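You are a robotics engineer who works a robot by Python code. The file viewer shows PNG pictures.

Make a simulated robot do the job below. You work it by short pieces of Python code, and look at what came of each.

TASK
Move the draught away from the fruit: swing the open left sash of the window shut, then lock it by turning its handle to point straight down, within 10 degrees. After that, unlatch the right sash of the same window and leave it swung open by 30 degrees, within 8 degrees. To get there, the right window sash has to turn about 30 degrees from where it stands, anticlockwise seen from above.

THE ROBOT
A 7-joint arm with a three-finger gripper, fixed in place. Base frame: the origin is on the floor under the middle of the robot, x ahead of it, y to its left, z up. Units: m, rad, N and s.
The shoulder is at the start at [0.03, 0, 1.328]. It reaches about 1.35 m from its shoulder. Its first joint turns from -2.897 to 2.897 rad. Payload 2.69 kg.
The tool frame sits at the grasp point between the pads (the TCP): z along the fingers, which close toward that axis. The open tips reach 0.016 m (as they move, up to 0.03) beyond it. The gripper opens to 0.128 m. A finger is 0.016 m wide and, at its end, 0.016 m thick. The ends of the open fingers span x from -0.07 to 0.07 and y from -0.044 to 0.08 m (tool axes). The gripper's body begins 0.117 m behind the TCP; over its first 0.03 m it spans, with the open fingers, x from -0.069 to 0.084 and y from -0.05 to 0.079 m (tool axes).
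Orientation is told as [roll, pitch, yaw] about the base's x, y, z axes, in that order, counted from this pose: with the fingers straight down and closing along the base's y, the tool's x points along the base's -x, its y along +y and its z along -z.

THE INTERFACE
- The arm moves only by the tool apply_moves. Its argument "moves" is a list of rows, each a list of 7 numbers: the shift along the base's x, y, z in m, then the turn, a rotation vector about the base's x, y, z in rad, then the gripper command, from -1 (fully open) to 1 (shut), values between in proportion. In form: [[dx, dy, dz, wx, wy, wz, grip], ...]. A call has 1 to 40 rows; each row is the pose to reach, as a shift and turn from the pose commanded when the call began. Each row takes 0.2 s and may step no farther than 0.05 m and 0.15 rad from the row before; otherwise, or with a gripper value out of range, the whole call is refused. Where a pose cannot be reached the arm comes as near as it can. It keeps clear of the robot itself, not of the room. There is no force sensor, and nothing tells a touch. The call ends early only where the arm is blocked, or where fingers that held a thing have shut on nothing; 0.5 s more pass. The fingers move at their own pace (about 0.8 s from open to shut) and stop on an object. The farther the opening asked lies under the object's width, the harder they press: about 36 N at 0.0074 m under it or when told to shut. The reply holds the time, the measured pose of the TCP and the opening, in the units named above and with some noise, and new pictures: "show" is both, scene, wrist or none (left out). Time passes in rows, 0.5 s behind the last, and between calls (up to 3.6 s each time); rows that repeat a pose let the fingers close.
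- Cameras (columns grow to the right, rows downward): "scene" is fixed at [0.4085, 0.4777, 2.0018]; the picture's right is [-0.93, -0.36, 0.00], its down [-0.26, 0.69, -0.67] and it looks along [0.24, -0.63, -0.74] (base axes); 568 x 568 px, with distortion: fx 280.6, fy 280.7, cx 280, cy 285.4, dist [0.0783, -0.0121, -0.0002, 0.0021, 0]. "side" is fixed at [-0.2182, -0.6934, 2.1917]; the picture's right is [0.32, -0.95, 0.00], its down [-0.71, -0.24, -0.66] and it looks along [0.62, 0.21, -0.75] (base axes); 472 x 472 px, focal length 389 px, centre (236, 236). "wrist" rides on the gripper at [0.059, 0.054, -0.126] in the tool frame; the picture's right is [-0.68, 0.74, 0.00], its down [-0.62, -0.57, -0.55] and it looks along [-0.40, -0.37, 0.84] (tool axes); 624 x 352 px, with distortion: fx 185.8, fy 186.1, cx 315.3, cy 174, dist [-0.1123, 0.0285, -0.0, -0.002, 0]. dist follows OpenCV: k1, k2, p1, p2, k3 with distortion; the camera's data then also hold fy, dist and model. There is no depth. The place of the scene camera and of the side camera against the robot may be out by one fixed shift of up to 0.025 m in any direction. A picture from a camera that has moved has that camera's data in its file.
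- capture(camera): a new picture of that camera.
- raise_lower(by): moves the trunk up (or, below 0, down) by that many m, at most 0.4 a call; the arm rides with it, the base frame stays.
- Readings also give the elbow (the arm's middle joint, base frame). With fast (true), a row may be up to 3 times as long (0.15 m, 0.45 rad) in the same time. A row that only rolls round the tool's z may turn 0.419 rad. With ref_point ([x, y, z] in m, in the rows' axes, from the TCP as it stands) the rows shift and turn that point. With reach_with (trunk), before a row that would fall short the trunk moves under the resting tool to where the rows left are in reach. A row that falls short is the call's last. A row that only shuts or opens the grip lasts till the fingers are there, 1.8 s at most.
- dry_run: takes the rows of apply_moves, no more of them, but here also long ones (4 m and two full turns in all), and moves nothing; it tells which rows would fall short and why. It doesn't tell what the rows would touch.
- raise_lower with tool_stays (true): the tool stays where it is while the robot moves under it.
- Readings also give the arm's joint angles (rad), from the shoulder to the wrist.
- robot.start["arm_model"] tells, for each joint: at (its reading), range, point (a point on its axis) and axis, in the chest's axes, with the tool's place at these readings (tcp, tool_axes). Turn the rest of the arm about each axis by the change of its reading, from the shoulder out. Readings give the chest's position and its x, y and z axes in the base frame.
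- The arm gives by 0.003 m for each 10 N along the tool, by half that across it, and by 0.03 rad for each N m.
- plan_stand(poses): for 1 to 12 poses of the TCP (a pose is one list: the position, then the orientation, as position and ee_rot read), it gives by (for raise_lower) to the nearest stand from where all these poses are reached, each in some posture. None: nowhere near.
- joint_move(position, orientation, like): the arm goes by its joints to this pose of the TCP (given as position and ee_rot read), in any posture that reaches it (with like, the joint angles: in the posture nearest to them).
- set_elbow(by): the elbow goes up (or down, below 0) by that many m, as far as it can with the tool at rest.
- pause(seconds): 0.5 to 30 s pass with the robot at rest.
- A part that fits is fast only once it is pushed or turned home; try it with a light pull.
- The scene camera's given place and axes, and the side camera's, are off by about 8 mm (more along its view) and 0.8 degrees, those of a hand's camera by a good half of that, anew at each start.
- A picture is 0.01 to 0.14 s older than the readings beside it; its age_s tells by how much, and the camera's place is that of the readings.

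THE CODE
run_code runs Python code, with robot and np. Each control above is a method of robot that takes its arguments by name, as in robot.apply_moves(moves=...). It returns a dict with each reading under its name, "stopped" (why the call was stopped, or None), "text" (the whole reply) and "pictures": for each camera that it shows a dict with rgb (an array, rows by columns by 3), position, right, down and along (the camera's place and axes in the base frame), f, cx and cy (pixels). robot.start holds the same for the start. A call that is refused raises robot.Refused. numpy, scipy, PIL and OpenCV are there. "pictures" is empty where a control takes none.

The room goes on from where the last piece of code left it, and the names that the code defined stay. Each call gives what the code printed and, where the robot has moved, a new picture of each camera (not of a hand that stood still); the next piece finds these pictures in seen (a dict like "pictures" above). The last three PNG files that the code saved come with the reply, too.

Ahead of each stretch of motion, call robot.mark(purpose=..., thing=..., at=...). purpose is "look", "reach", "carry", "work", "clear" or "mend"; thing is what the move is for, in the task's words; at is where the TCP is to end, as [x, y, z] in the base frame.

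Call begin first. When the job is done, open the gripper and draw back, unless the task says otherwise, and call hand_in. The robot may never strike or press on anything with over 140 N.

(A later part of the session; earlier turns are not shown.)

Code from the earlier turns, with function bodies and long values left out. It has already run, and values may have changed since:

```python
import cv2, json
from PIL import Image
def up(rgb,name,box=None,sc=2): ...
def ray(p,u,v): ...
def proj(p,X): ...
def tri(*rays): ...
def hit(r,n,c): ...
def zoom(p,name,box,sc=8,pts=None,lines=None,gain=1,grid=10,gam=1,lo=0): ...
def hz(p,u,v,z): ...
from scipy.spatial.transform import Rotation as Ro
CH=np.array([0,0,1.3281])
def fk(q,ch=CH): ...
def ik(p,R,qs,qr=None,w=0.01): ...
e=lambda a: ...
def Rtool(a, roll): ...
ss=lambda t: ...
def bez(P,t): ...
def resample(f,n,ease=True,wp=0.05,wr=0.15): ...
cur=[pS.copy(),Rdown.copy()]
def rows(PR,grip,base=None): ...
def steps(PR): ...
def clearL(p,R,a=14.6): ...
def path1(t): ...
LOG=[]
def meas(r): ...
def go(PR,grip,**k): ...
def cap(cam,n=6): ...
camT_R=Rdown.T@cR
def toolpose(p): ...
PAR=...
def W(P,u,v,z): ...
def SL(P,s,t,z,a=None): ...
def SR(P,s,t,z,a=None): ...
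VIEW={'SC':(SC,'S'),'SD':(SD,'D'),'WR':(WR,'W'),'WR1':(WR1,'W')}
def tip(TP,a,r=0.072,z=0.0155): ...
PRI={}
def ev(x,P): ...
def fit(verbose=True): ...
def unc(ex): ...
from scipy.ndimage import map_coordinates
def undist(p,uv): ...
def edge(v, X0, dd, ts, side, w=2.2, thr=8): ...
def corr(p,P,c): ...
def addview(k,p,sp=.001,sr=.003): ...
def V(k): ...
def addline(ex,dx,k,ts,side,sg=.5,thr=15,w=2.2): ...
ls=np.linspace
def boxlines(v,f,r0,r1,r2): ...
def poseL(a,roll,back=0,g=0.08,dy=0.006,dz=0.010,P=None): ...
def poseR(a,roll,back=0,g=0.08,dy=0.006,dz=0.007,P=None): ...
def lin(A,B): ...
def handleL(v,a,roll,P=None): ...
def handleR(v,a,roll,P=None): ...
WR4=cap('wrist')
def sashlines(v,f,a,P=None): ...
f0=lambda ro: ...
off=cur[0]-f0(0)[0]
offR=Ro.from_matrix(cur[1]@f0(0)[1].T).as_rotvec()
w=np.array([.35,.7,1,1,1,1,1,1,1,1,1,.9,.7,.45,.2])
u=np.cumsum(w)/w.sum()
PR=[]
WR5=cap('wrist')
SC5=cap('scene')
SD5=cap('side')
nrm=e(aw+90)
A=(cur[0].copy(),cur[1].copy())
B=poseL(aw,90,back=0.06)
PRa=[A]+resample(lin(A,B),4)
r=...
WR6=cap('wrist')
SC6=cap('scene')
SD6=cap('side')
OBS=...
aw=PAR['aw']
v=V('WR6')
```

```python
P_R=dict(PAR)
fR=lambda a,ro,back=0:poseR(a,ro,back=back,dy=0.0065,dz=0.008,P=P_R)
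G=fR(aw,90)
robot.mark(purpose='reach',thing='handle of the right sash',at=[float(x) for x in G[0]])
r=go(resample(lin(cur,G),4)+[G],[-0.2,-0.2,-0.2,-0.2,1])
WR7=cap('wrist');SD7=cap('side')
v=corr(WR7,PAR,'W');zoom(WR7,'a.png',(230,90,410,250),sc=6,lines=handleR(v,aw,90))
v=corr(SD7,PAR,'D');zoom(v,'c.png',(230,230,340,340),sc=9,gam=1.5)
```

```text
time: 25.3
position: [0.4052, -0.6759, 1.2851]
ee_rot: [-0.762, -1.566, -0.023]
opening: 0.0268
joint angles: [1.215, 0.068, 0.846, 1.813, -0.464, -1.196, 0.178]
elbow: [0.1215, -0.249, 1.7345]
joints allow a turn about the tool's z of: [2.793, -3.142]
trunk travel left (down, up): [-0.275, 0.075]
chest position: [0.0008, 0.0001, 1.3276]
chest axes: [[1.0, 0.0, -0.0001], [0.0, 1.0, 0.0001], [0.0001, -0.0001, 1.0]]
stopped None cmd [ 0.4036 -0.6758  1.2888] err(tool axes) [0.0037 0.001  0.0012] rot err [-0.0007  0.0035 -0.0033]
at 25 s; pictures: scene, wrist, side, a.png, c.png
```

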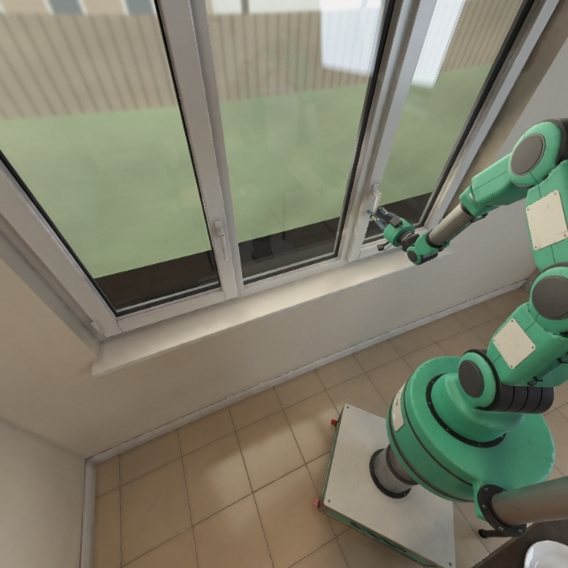

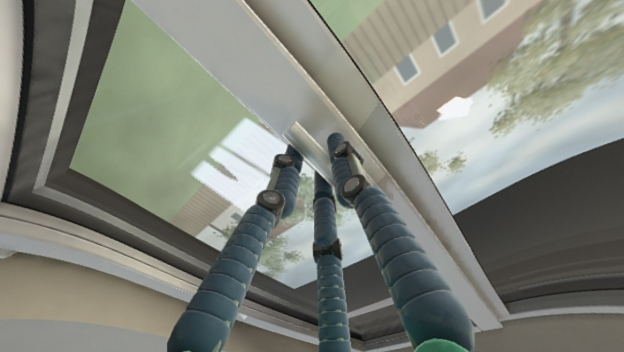

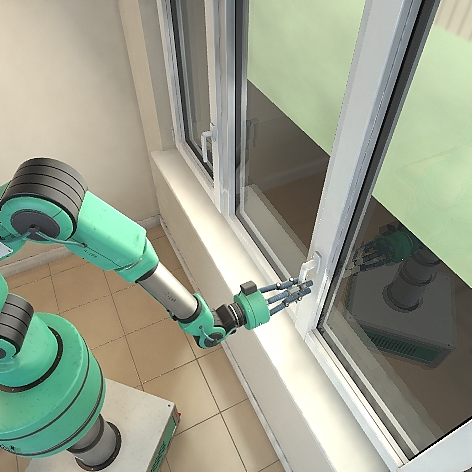

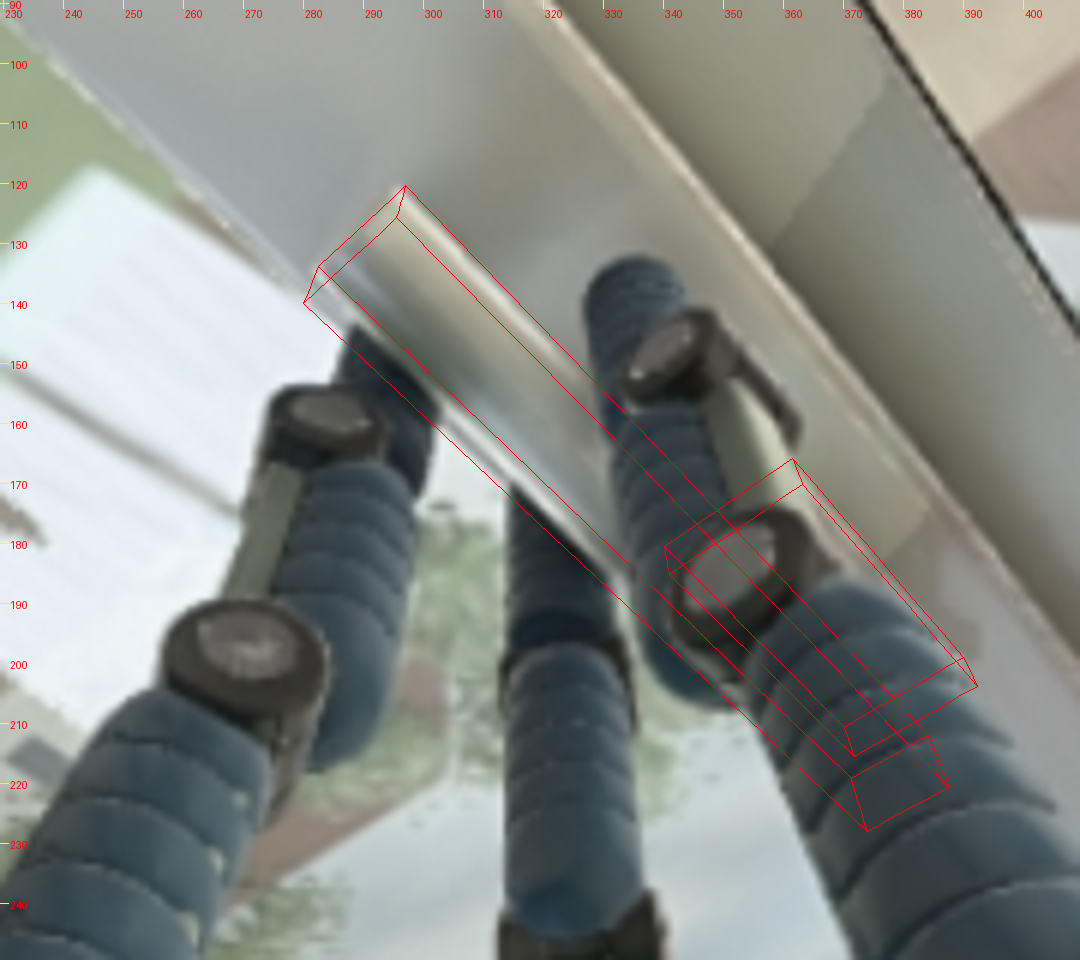

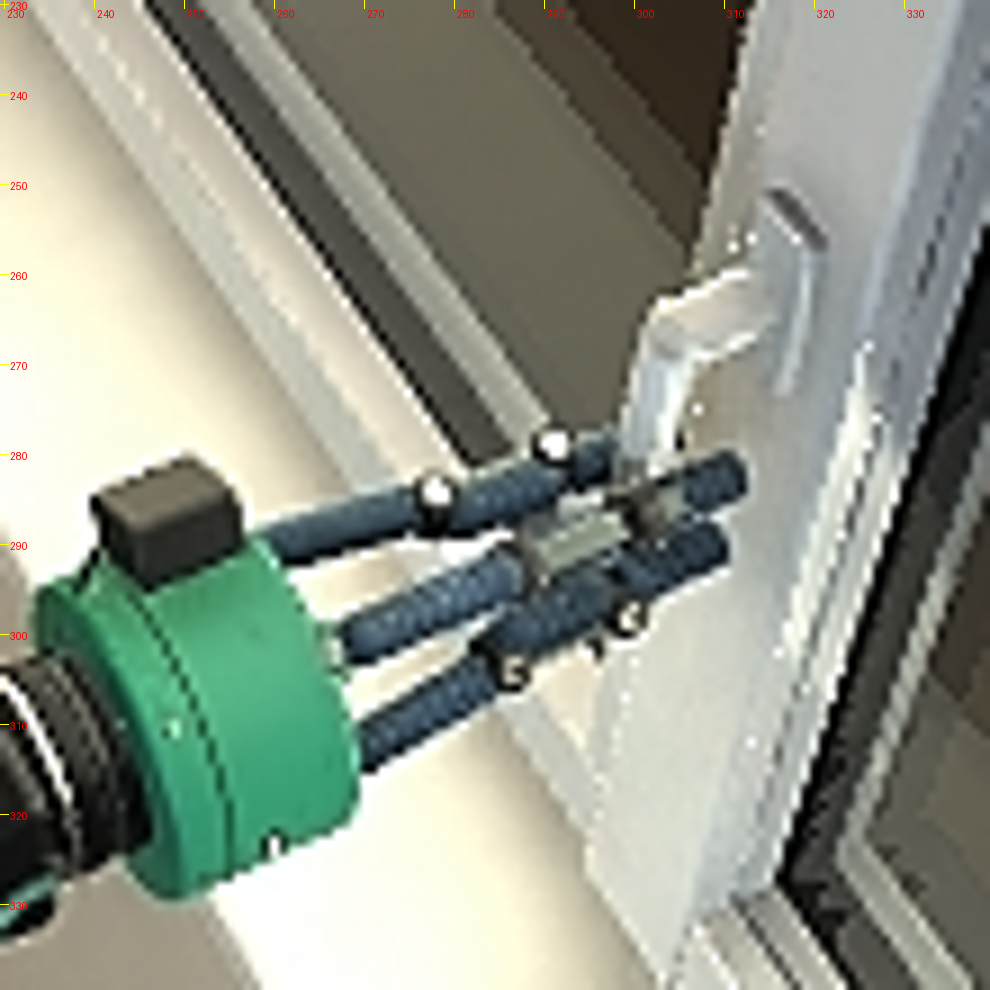

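```python
def fR(a,ro,back=0): return poseR(a,ro,back=back,g=0.08+0.0022*ss((ro-90)/45),dy=0.0062,dz=0.0075,P=P_R)
robot.mark(purpose='work',thing='handle of the right sash',at=[float(x) for x in fR(aw,180)[0]])
r=go([fR(aw,92),fR(aw,95.5)],1)
p,R=meas(r);er=cur[1].T@(p-cur[0]);ew=cur[1].T@Ro.from_matrix(R@cur[1].T).as_rotvec()
if r['stopped'] is None and er[1]<0.005 and ew[2]<0.04 and r['opening']<0.029:
    w=np.array([.45,.85,1,1,1,1,1,1,1,1,.8,.5,.25]);u=np.cumsum(w)/w.sum()
    PR=[fR(aw,95.5+85*t) for t in u];print(steps(PR))
    r=go(PR,1)
WR8=cap('wrist');SD8=cap('side');SC8=cap('scene')
v=corr(WR8,PAR,'W');zoom(WR8,'a.png',(230,90,410,250),sc=6,lines=handleR(v,aw,180))
v=corr(SD8,PAR,'D');zoom(v,'c.png',(250,230,360,340),sc=9,gam=1.5,lines=handleR(v,aw,180))
```

```text
time: 26.1
position: [0.4044, -0.6765, 1.2876]
ee_rot: [-1.58, -1.513, 0.806]
opening: 0.0276
joint angles: [1.225, 0.068, 0.85, 1.806, -0.485, -1.199, 0.133]
elbow: [0.1175, -0.2497, 1.7358]
joints allow a turn about the tool's z of: [2.967, -3.142]
trunk travel left (down, up): [-0.275, 0.075]
chest position: [-0.0004, 0.0004, 1.3261]
chest axes: [[1.0, 0.0, -0.0006], [0.0, 1.0, -0.0005], [0.0006, 0.0005, 1.0]]
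stopped None cmd [ 0.3988 -0.6813  1.2896] err(tool axes) [0.0013 0.0075 0.0006] rot err [-0.0116 -0.0014  0.0382]
at 26 s; pictures: scene, wrist, side, a.png, c.png
```

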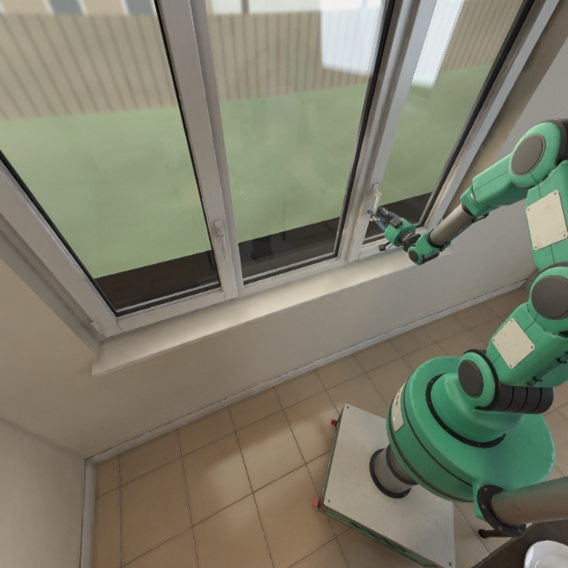

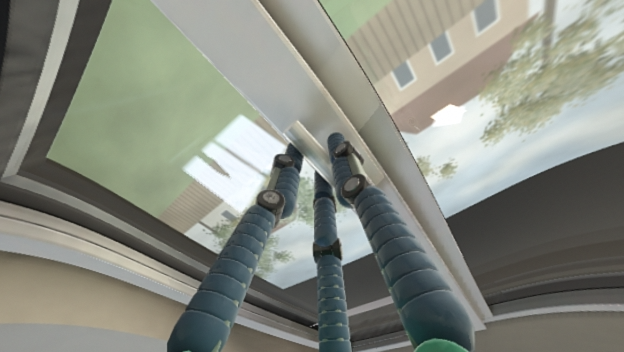

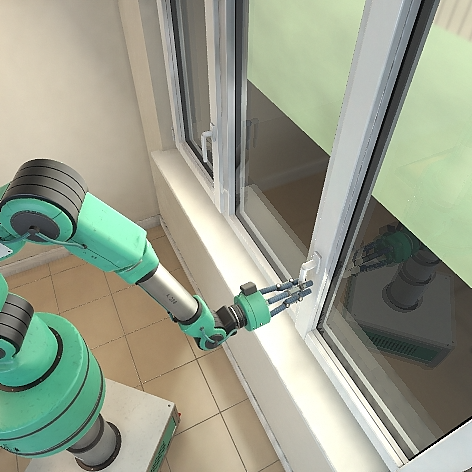

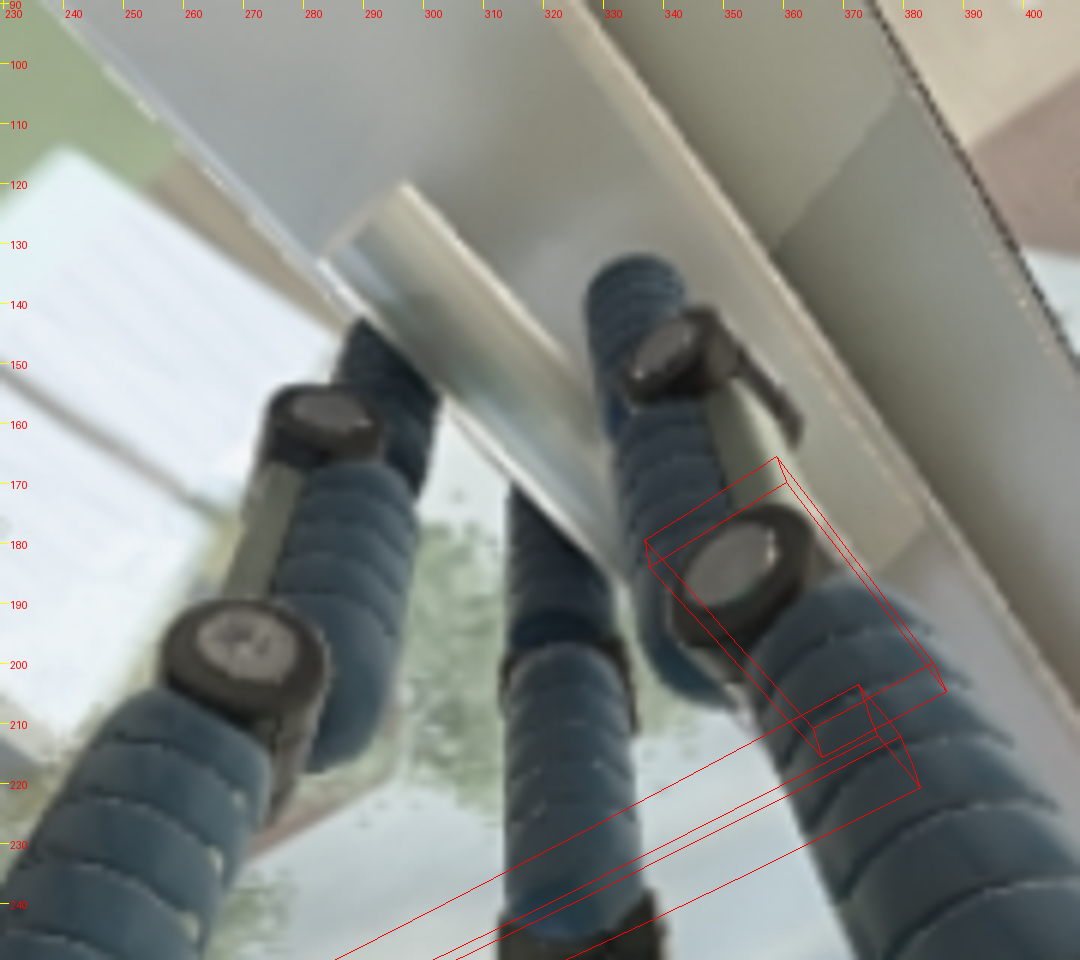

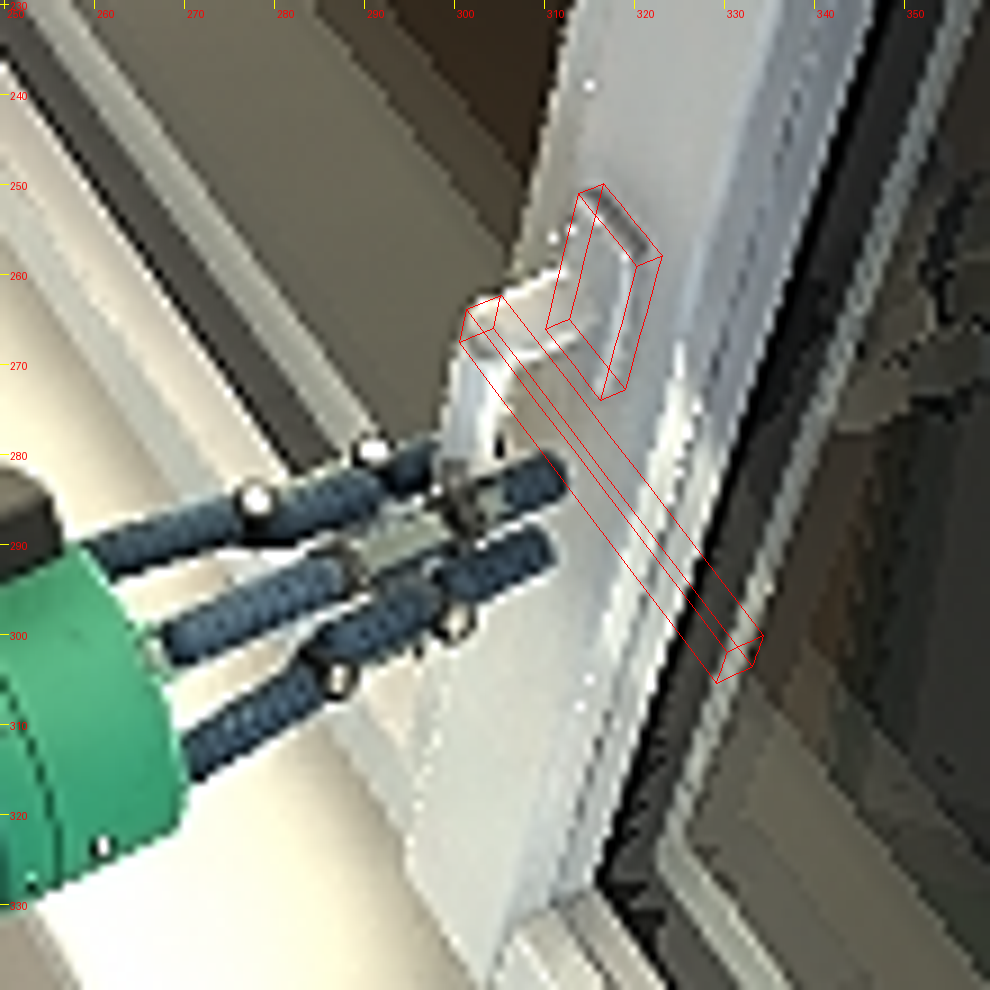

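```python
def gray(p): return np.clip(p['rgb'].mean(2),0,255).astype(np.uint8)
def relrot(A,B,mask):
    p0=cv2.goodFeaturesToTrack(gray(A),200,0.01,4,mask=mask)
    p1,st,_=cv2.calcOpticalFlowPyrLK(gray(A),gray(B),p0,None,winSize=(15,15),maxLevel=2)
    a=undist(A,p0[st[:,0]==1,0]);b=undist(B,p1[st[:,0]==1,0])
    a=np.c_[a,np.ones(len(a))];b=np.c_[b,np.ones(len(b))];a/=np.linalg.norm(a,axis=1)[:,None];b/=np.linalg.norm(b,axis=1)[:,None]
    k=np.ones(len(a),bool)
    for i in range(6):
        R=Ro.align_vectors(a[k],b[k])[0];d=np.linalg.norm(R.apply(b)-a,axis=1);k=d<2*np.median(d)
    return camT_R@R.as_rotvec(),np.median(d),k.sum()
m=np.zeros((352,624),np.uint8);m[5:110,410:600]=255;m[135:180,195:250]=255;m[225:275,280:305]=255
print('camera turn (tool axes)',relrot(WR7,WR8,m))
for L in LOG:
    (pc,Rc),rr=L;a,B,_=fk(np.array(rr['joint angles']));print(rr['time'],Rc.T@(a-pc),Rc.T@Ro.from_matrix(B@Rc.T).as_rotvec(),Rc.T@(np.array(rr['chest position'])-CH),rr['opening'])
def pair(A,B,box,name,sc,gam=1):
    zoom(A,'t1.png',box,sc=sc,gam=gam);zoom(B,'t2.png',box,sc=sc,gam=gam)
    a=Image.open('t1.png');b=Image.open('t2.png');im=Image.new('RGB',(a.width*2,a.height));im.paste(a,(0,0));im.paste(b,(a.width,0))
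    import os;os.remove('t1.png');os.remove('t2.png');im.save(name)
pair(WR7,WR8,(275,110,345,195),'a.png',11)
pair(SD7,SD8,(285,250,325,305),'b.png',18,gam=2)
pair(WR4,WR5,(275,110,345,195),'c.png',11)
```

```text
camera turn (tool axes) (array([-0.0088, -0.0031, -0.0531]), np.float64(0.0011210510304500408), np.int64(138))
6.9 [-0.0001 -0.     -0.0001] [ 0.0033  0.0002 -0.0053] [ 0.0001 -0.     -0.0006] 0.1278
8.7 [-0.0004  0.0004  0.0015] [ 0.0005 -0.     -0.0005] [ 0.0002 -0.     -0.0003] 0.0695
10.1 [0.0002 0.0011 0.0014] [ 0.0008 -0.      0.0005] [ 0.0003  0.     -0.0004] 0.0266
13.2 [-0.001   0.0007 -0.0009] [-0.0058 -0.0003  0.    ] [-0.0018  0.0004 -0.0012] 0.0266
16.7 [ 0.0012  0.0034 -0.0018] [-0.0113  0.0017  0.0232] [-0.0007  0.0007 -0.0011] 0.0271
19.0 [-0.0002  0.0016 -0.0007] [-0.0004  0.001  -0.0021] [0.0005 0.0007 0.0007] 0.0771
23.2 [-0.0002 -0.0012  0.0003] [ 0.0005  0.0007 -0.0037] [0.0005 0.0006 0.0003] 0.0767
25.3 [0.0003 0.0009 0.002 ] [-0.0002 -0.0001 -0.0032] [0.0005 0.0006 0.0005] 0.0268
26.1 [0.0003 0.0056 0.0011] [-0.0097 -0.0029  0.0388] [ 0.002   0.0002 -0.0006] 0.0276
at 26 s; pictures: a.png, b.png, c.png
```

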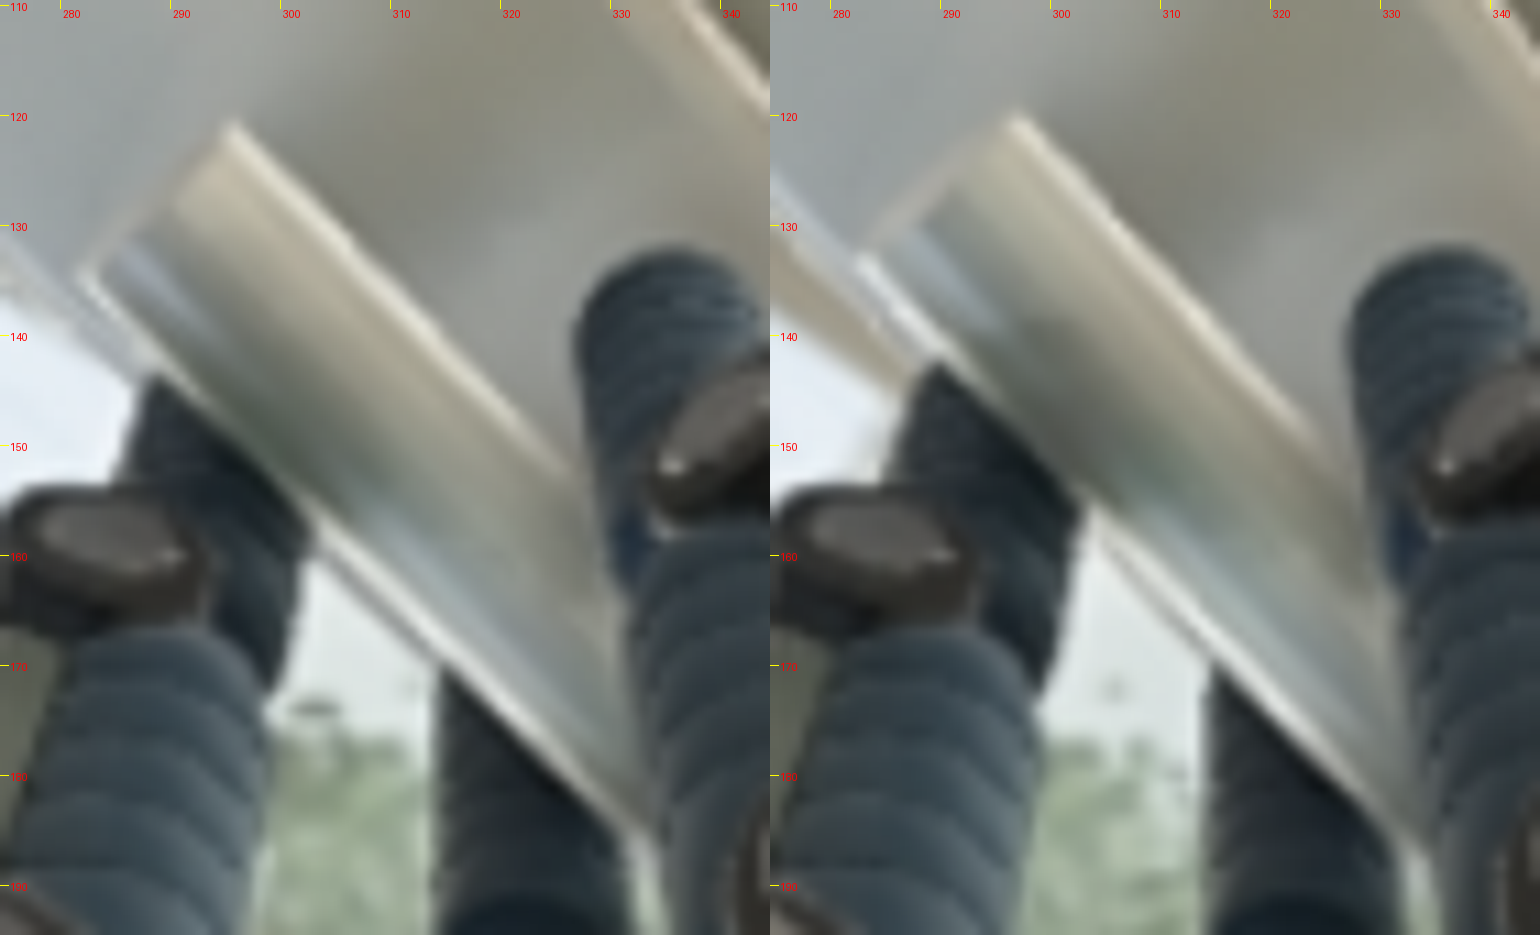

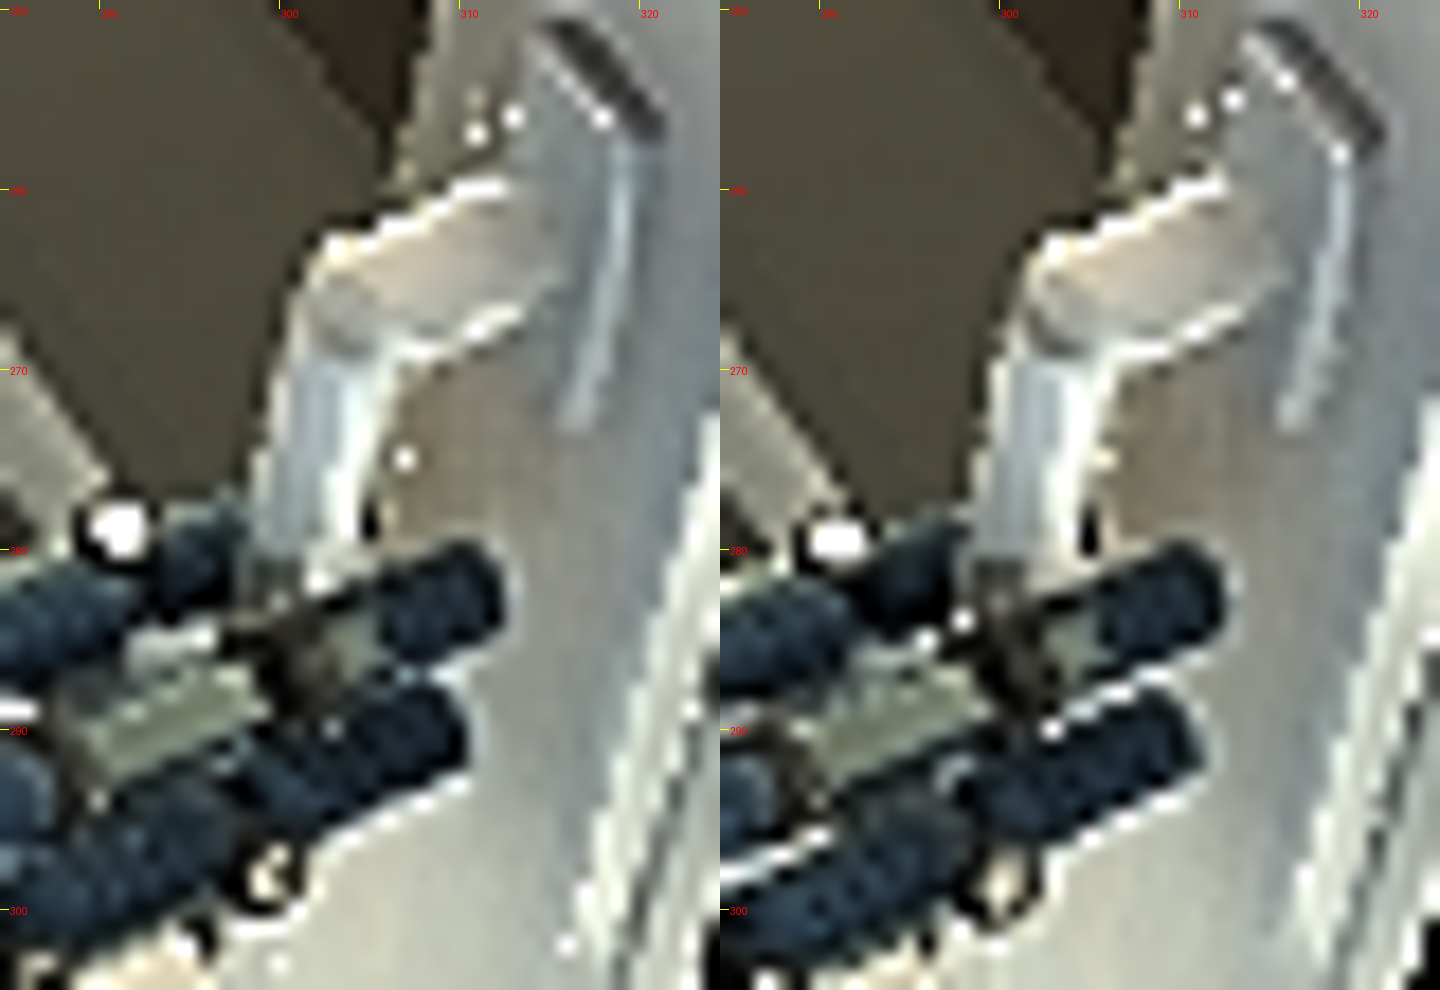

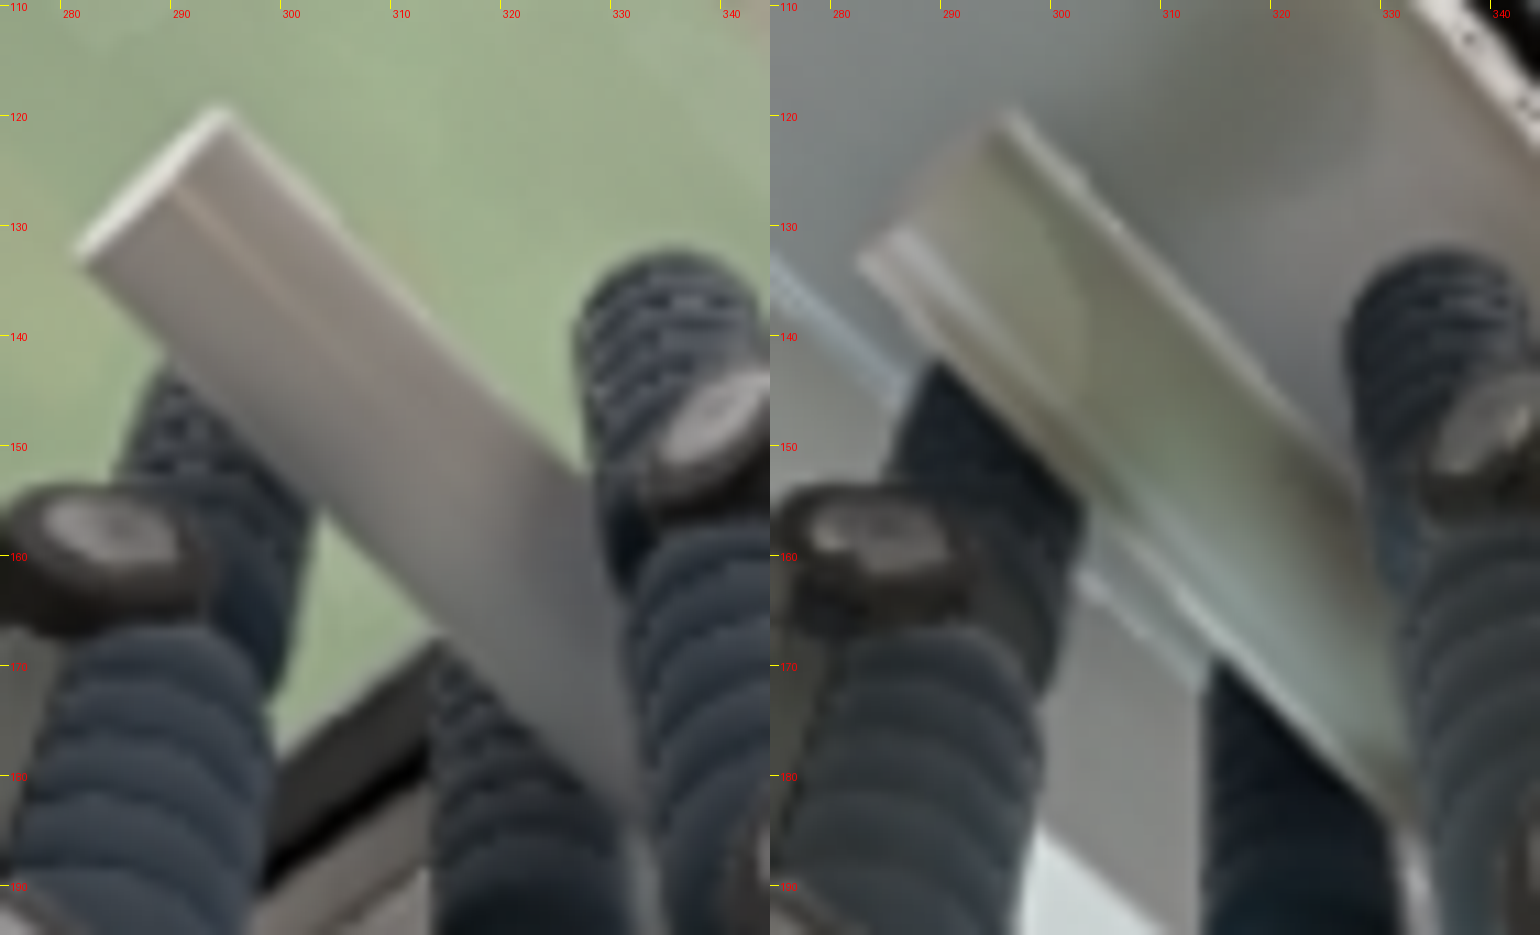

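```python
def lever_dir(p,kind):
    g=p['rgb'].mean(2);out=[]
    if kind=='low':
        A=np.array([289.,143]);B=np.array([328.,183.]);ts=np.r_[ls(.08,.28,6),ls(.7,.93,6)]
    else:
        A=np.array([296.5,121]);B=np.array([322.,149.]);ts=ls(.1,.9,12)
    T=(B-A)/np.linalg.norm(B-A);N=np.array([T[1],-T[0]]);k=np.arange(-3,3.01,.05)
    for t in ts:
        a=A+(B-A)*t;pp=a+k[:,None,None]*N+np.arange(-1,1.1,.5)[None,:,None]*T
        pr=map_coordinates(g,[pp[...,1],pp[...,0]],order=3).mean(1)
        if kind=='low': i=(pr[20:]-pr[:-20]).argmax()+10
        else: i=pr.argmax()
        out.append(a+N*k[i])
    xy=undist(p,out);M=np.c_[xy,np.ones(len(xy))];n=np.linalg.svd(M)[2][-1]
    v=corr(p,PAR,'W');nb=np.stack([v['right'],v['down'],v['along']],1)@n
    d=np.cross(nb,e(aw+90));d*=-np.sign(d[2]);d/=np.linalg.norm(d)
    return round(np.degrees(np.arcsin(-d@e(aw))),2),round(np.std(M@n)*186,2)
for k,p in (('left end',WR5),('right before',WR7),('right now',WR8)):
    R=toolpose(p)[1];print(k,lever_dir(p,'low'),lever_dir(p,'hi'),'tool',np.degrees(np.arcsin(-R[:,0]@e(aw))))
```

```text
left end (np.float64(-3.29), np.float64(0.06)) (np.float64(-0.87), np.float64(0.04)) tool -0.25481305210641664
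right before (np.float64(-2.18), np.float64(0.08)) (np.float64(0.07), np.float64(0.11)) tool 0.08568404783049352
right now (np.float64(-0.82), np.float64(0.11)) (np.float64(1.86), np.float64(0.06)) tool 3.3161107311435276
at 26 s; pictures: none, as the robot has not moved
```

```python
r=go([fR(aw,97,-0.0005),fR(aw,99,-0.001)],1)
a,B,_=fk(np.array(r['joint angles']));er=cur[1].T@(a-cur[0]);ew=cur[1].T@Ro.from_matrix(B@cur[1].T).as_rotvec()
WR9=cap('wrist');ld=lever_dir(WR9,'hi');ll=lever_dir(WR9,'low');print(er,ew,ld,ll)
if r['stopped'] is None and ll[0]+2.18>3.8 and er[1]<0.0075 and r['opening']<0.030:
    w=np.array([.5,.9,1,1,1,1,1,1,1,1,.8,.5,.25]);u=np.cumsum(w)/w.sum()
    PR=[fR(aw,99+82*t,-0.001*(1-t)) for t in u];print(steps(PR))
    r=go(PR,1)
WR10=cap('wrist');SD10=cap('side');SC10=cap('scene')
v=corr(WR10,PAR,'W');zoom(WR10,'a.png',(230,90,410,250),sc=6,lines=handleR(v,aw,180))
v=corr(SD10,PAR,'D');zoom(v,'c.png',(250,230,360,340),sc=9,gam=1.5,lines=handleR(v,aw,180))
```

```text
time: 26.8
position: [0.3992, -0.6812, 1.2874]
ee_rot: [-1.567, -1.449, 0.791]
opening: 0.0276
joint angles: [1.234, 0.066, 0.852, 1.801, -0.494, -1.196, 0.075]
elbow: [0.1185, -0.2479, 1.7364]
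joints allow a turn about the tool's z of: [2.967, -3.142]
trunk travel left (down, up): [-0.275, 0.075]
chest position: [-0.0002, 0.0006, 1.326]
chest axes: [[1.0, 0.0, -0.0007], [0.0, 1.0, -0.0007], [0.0007, 0.0007, 1.0]]
stopped None cmd [ 0.3961 -0.6854  1.2905] err(tool axes) [ 0.0022  0.0056 -0.0008] rot err [-0.0096 -0.0009  0.0353]
[-0.0003  0.0051 -0.0004] [-0.0082 -0.0033  0.0364] (np.float64(5.09), np.float64(0.07)) (np.float64(2.82), np.float64(0.09))
(np.float64(0.010766814681814806), 0.13070045540048894)
time: 29.8
position: [0.3514, -0.7284, 1.3681]
ee_rot: [-1.56, -0.009, 0.784]
opening: 0.028
joint angles: [1.342, -0.075, 0.887, 1.707, -0.66, -1.042, -1.199]
elbow: [0.0795, -0.2069, 1.7596]
joints allow a turn about the tool's z of: [4.189, -1.92]
trunk travel left (down, up): [-0.275, 0.075]
chest position: [0.0007, -0.0008, 1.3283]
chest axes: [[1.0, 0.0, -0.0006], [0.0, 1.0, 0.001], [0.0006, -0.001, 1.0]]
stopped None cmd [ 0.3505 -0.7295  1.3764] err(tool axes) [-0.0016  0.0083 -0.0002] rot err [-0.0108  0.001   0.0265]
at 30 s; pictures: scene, wrist, side, a.png, c.png
```

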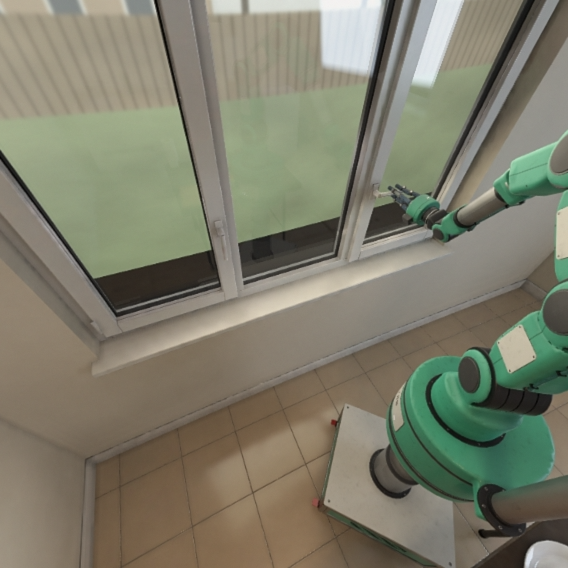

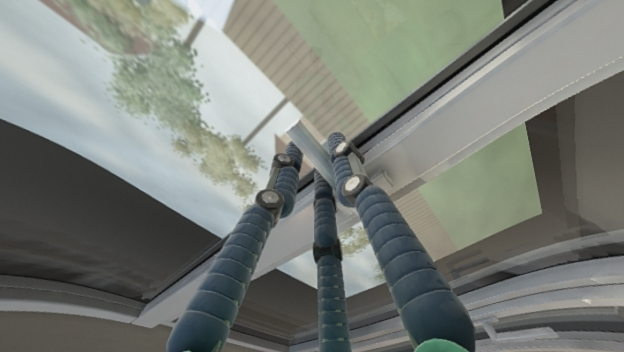

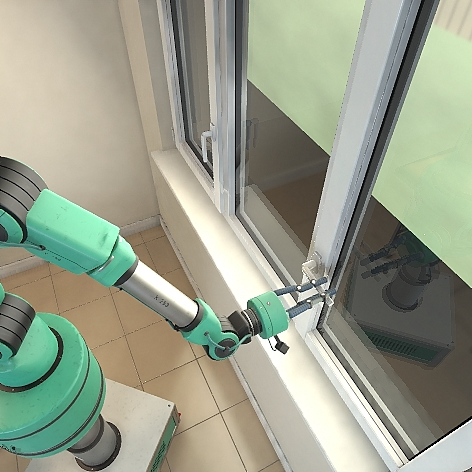

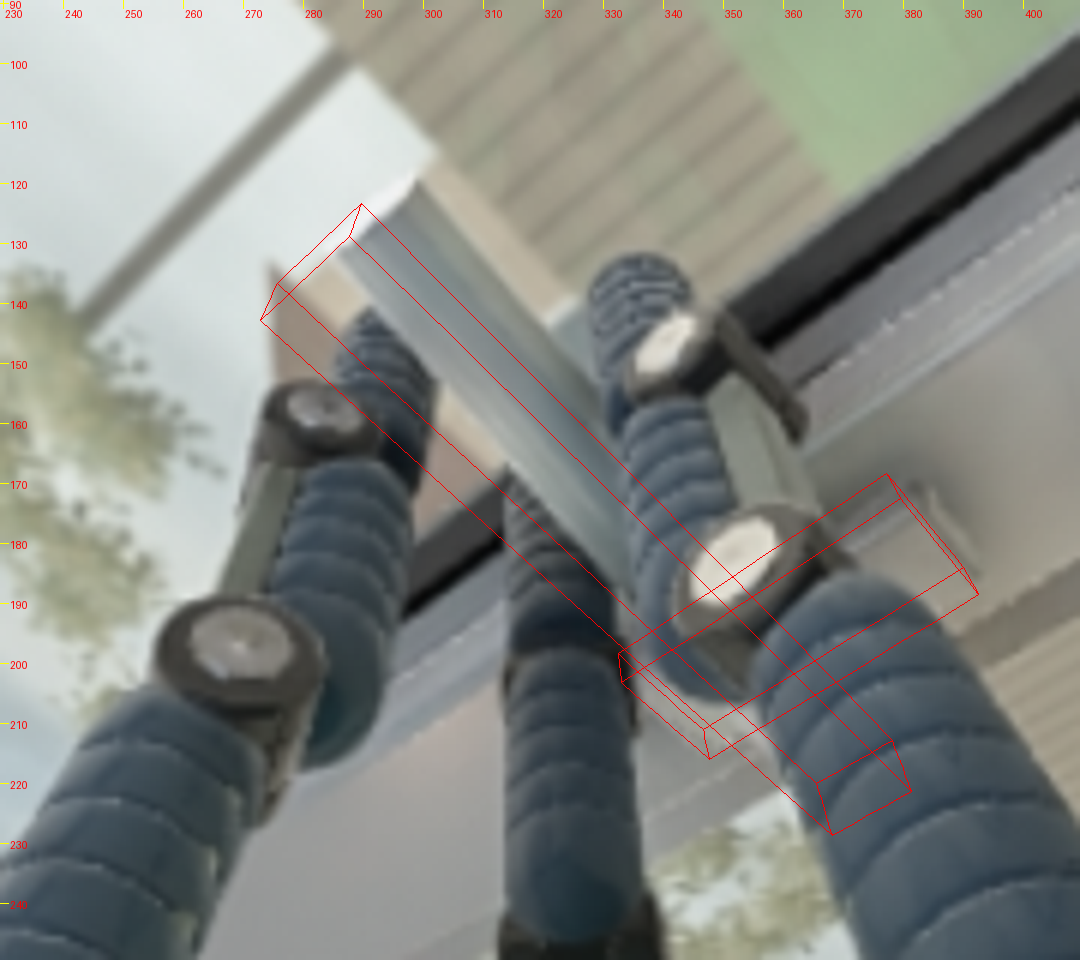

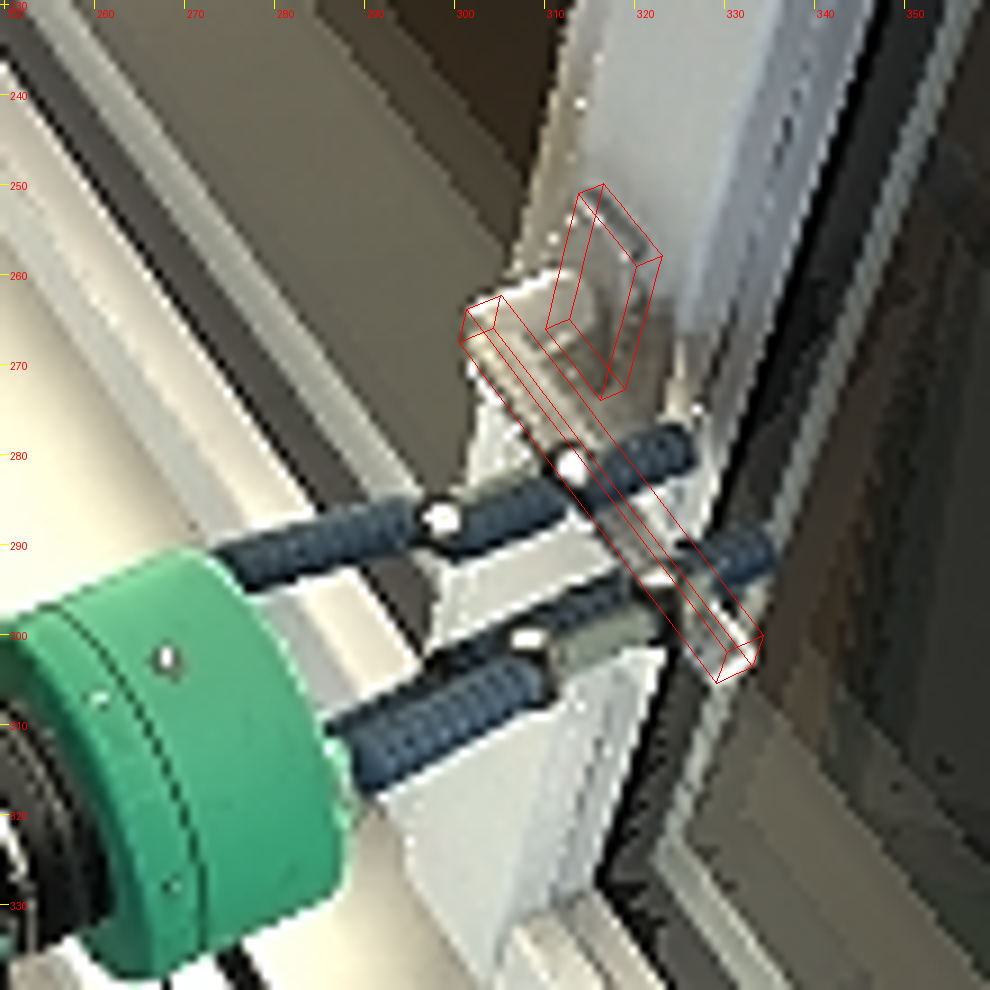

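```python
robot.mark(purpose='work',thing='right sash',at=[float(x) for x in fR(aw+30,180)[0]])
r=go([fR(aw,183),fR(aw+0.3,183),fR(aw+0.8,182.5)],1)
a,B,_=fk(np.array(r['joint angles']));er=cur[1].T@(a-cur[0]);print(er)
if r['stopped'] is None and er[2]<0.004:
    w=np.array([.25,.55,.85,1,1,1,1,1,1,.85,.6,.35,.15]);u=np.cumsum(w)/w.sum()
    PR=[fR(aw+0.8+29.4*t,182.5-3*ss(t/0.25)) for t in u];print(steps(PR))
    r=go(PR,1)
WR11=cap('wrist');SD11=cap('side');SC11=cap('scene')
v=corr(WR11,PAR,'W');zoom(WR11,'a.png',(230,90,410,250),sc=6,lines=handleR(v,aw+30,180))
v=corr(SC11,PAR,'S');zoom(v,'b.png',(330,130,500,310),sc=6,lines=handleR(v,aw+30,180)+sashlines(v,SR,aw+30))
v=corr(SD11,PAR,'D');zoom(v,'c.png',(180,250,420,472),sc=5,gam=1.5,lines=handleR(v,aw+30,180)+sashlines(v,SR,aw+30))
```

```text
time: 30.8
position: [0.3466, -0.7255, 1.373]
ee_rot: [-1.561, 0.031, 0.8]
opening: 0.0274
joint angles: [1.356, -0.079, 0.888, 1.712, -0.686, -1.059, -1.227]
elbow: [0.0757, -0.206, 1.7658]
joints allow a turn about the tool's z of: [4.189, -1.92]
trunk travel left (down, up): [-0.275, 0.075]
chest position: [0.0015, -0.0005, 1.3327]
chest axes: [[1.0, 0.0, -0.0007], [0.0, 1.0, 0.0008], [0.0007, -0.0008, 1.0]]
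stopped None cmd [ 0.3458 -0.7255  1.3785] err(tool axes) [-0.0008  0.0055  0.0006] rot err [-0.0098 -0.001   0.0126]
[-0.0017  0.0072 -0.001 ]
(np.float64(0.023928209332770303), 0.054812591608712144)
time: 33.8
position: [0.1362, -0.6357, 1.3727]
ee_rot: [-1.566, -0.009, 1.316]
opening: 0.0268
joint angles: [1.854, 0.03, 0.826, 1.641, -1.597, -1.585, -0.918]
elbow: [-0.0389, -0.2389, 1.753]
joints allow a turn about the tool's z of: [4.014, -2.269]
trunk travel left (down, up): [-0.275, 0.075]
chest position: [-0.0, -0.0008, 1.332]
chest axes: [[1.0, 0.0, -0.0002], [0.0, 1.0, 0.0005], [0.0002, -0.0005, 1.0]]
stopped None cmd [ 0.1372 -0.6358  1.3742] err(tool axes) [ 0.0002  0.0015 -0.001 ] rot err [-0.0048 -0.0038  0.0003]
at 34 s; pictures: scene, wrist, side, a.png, b.png, c.png
```

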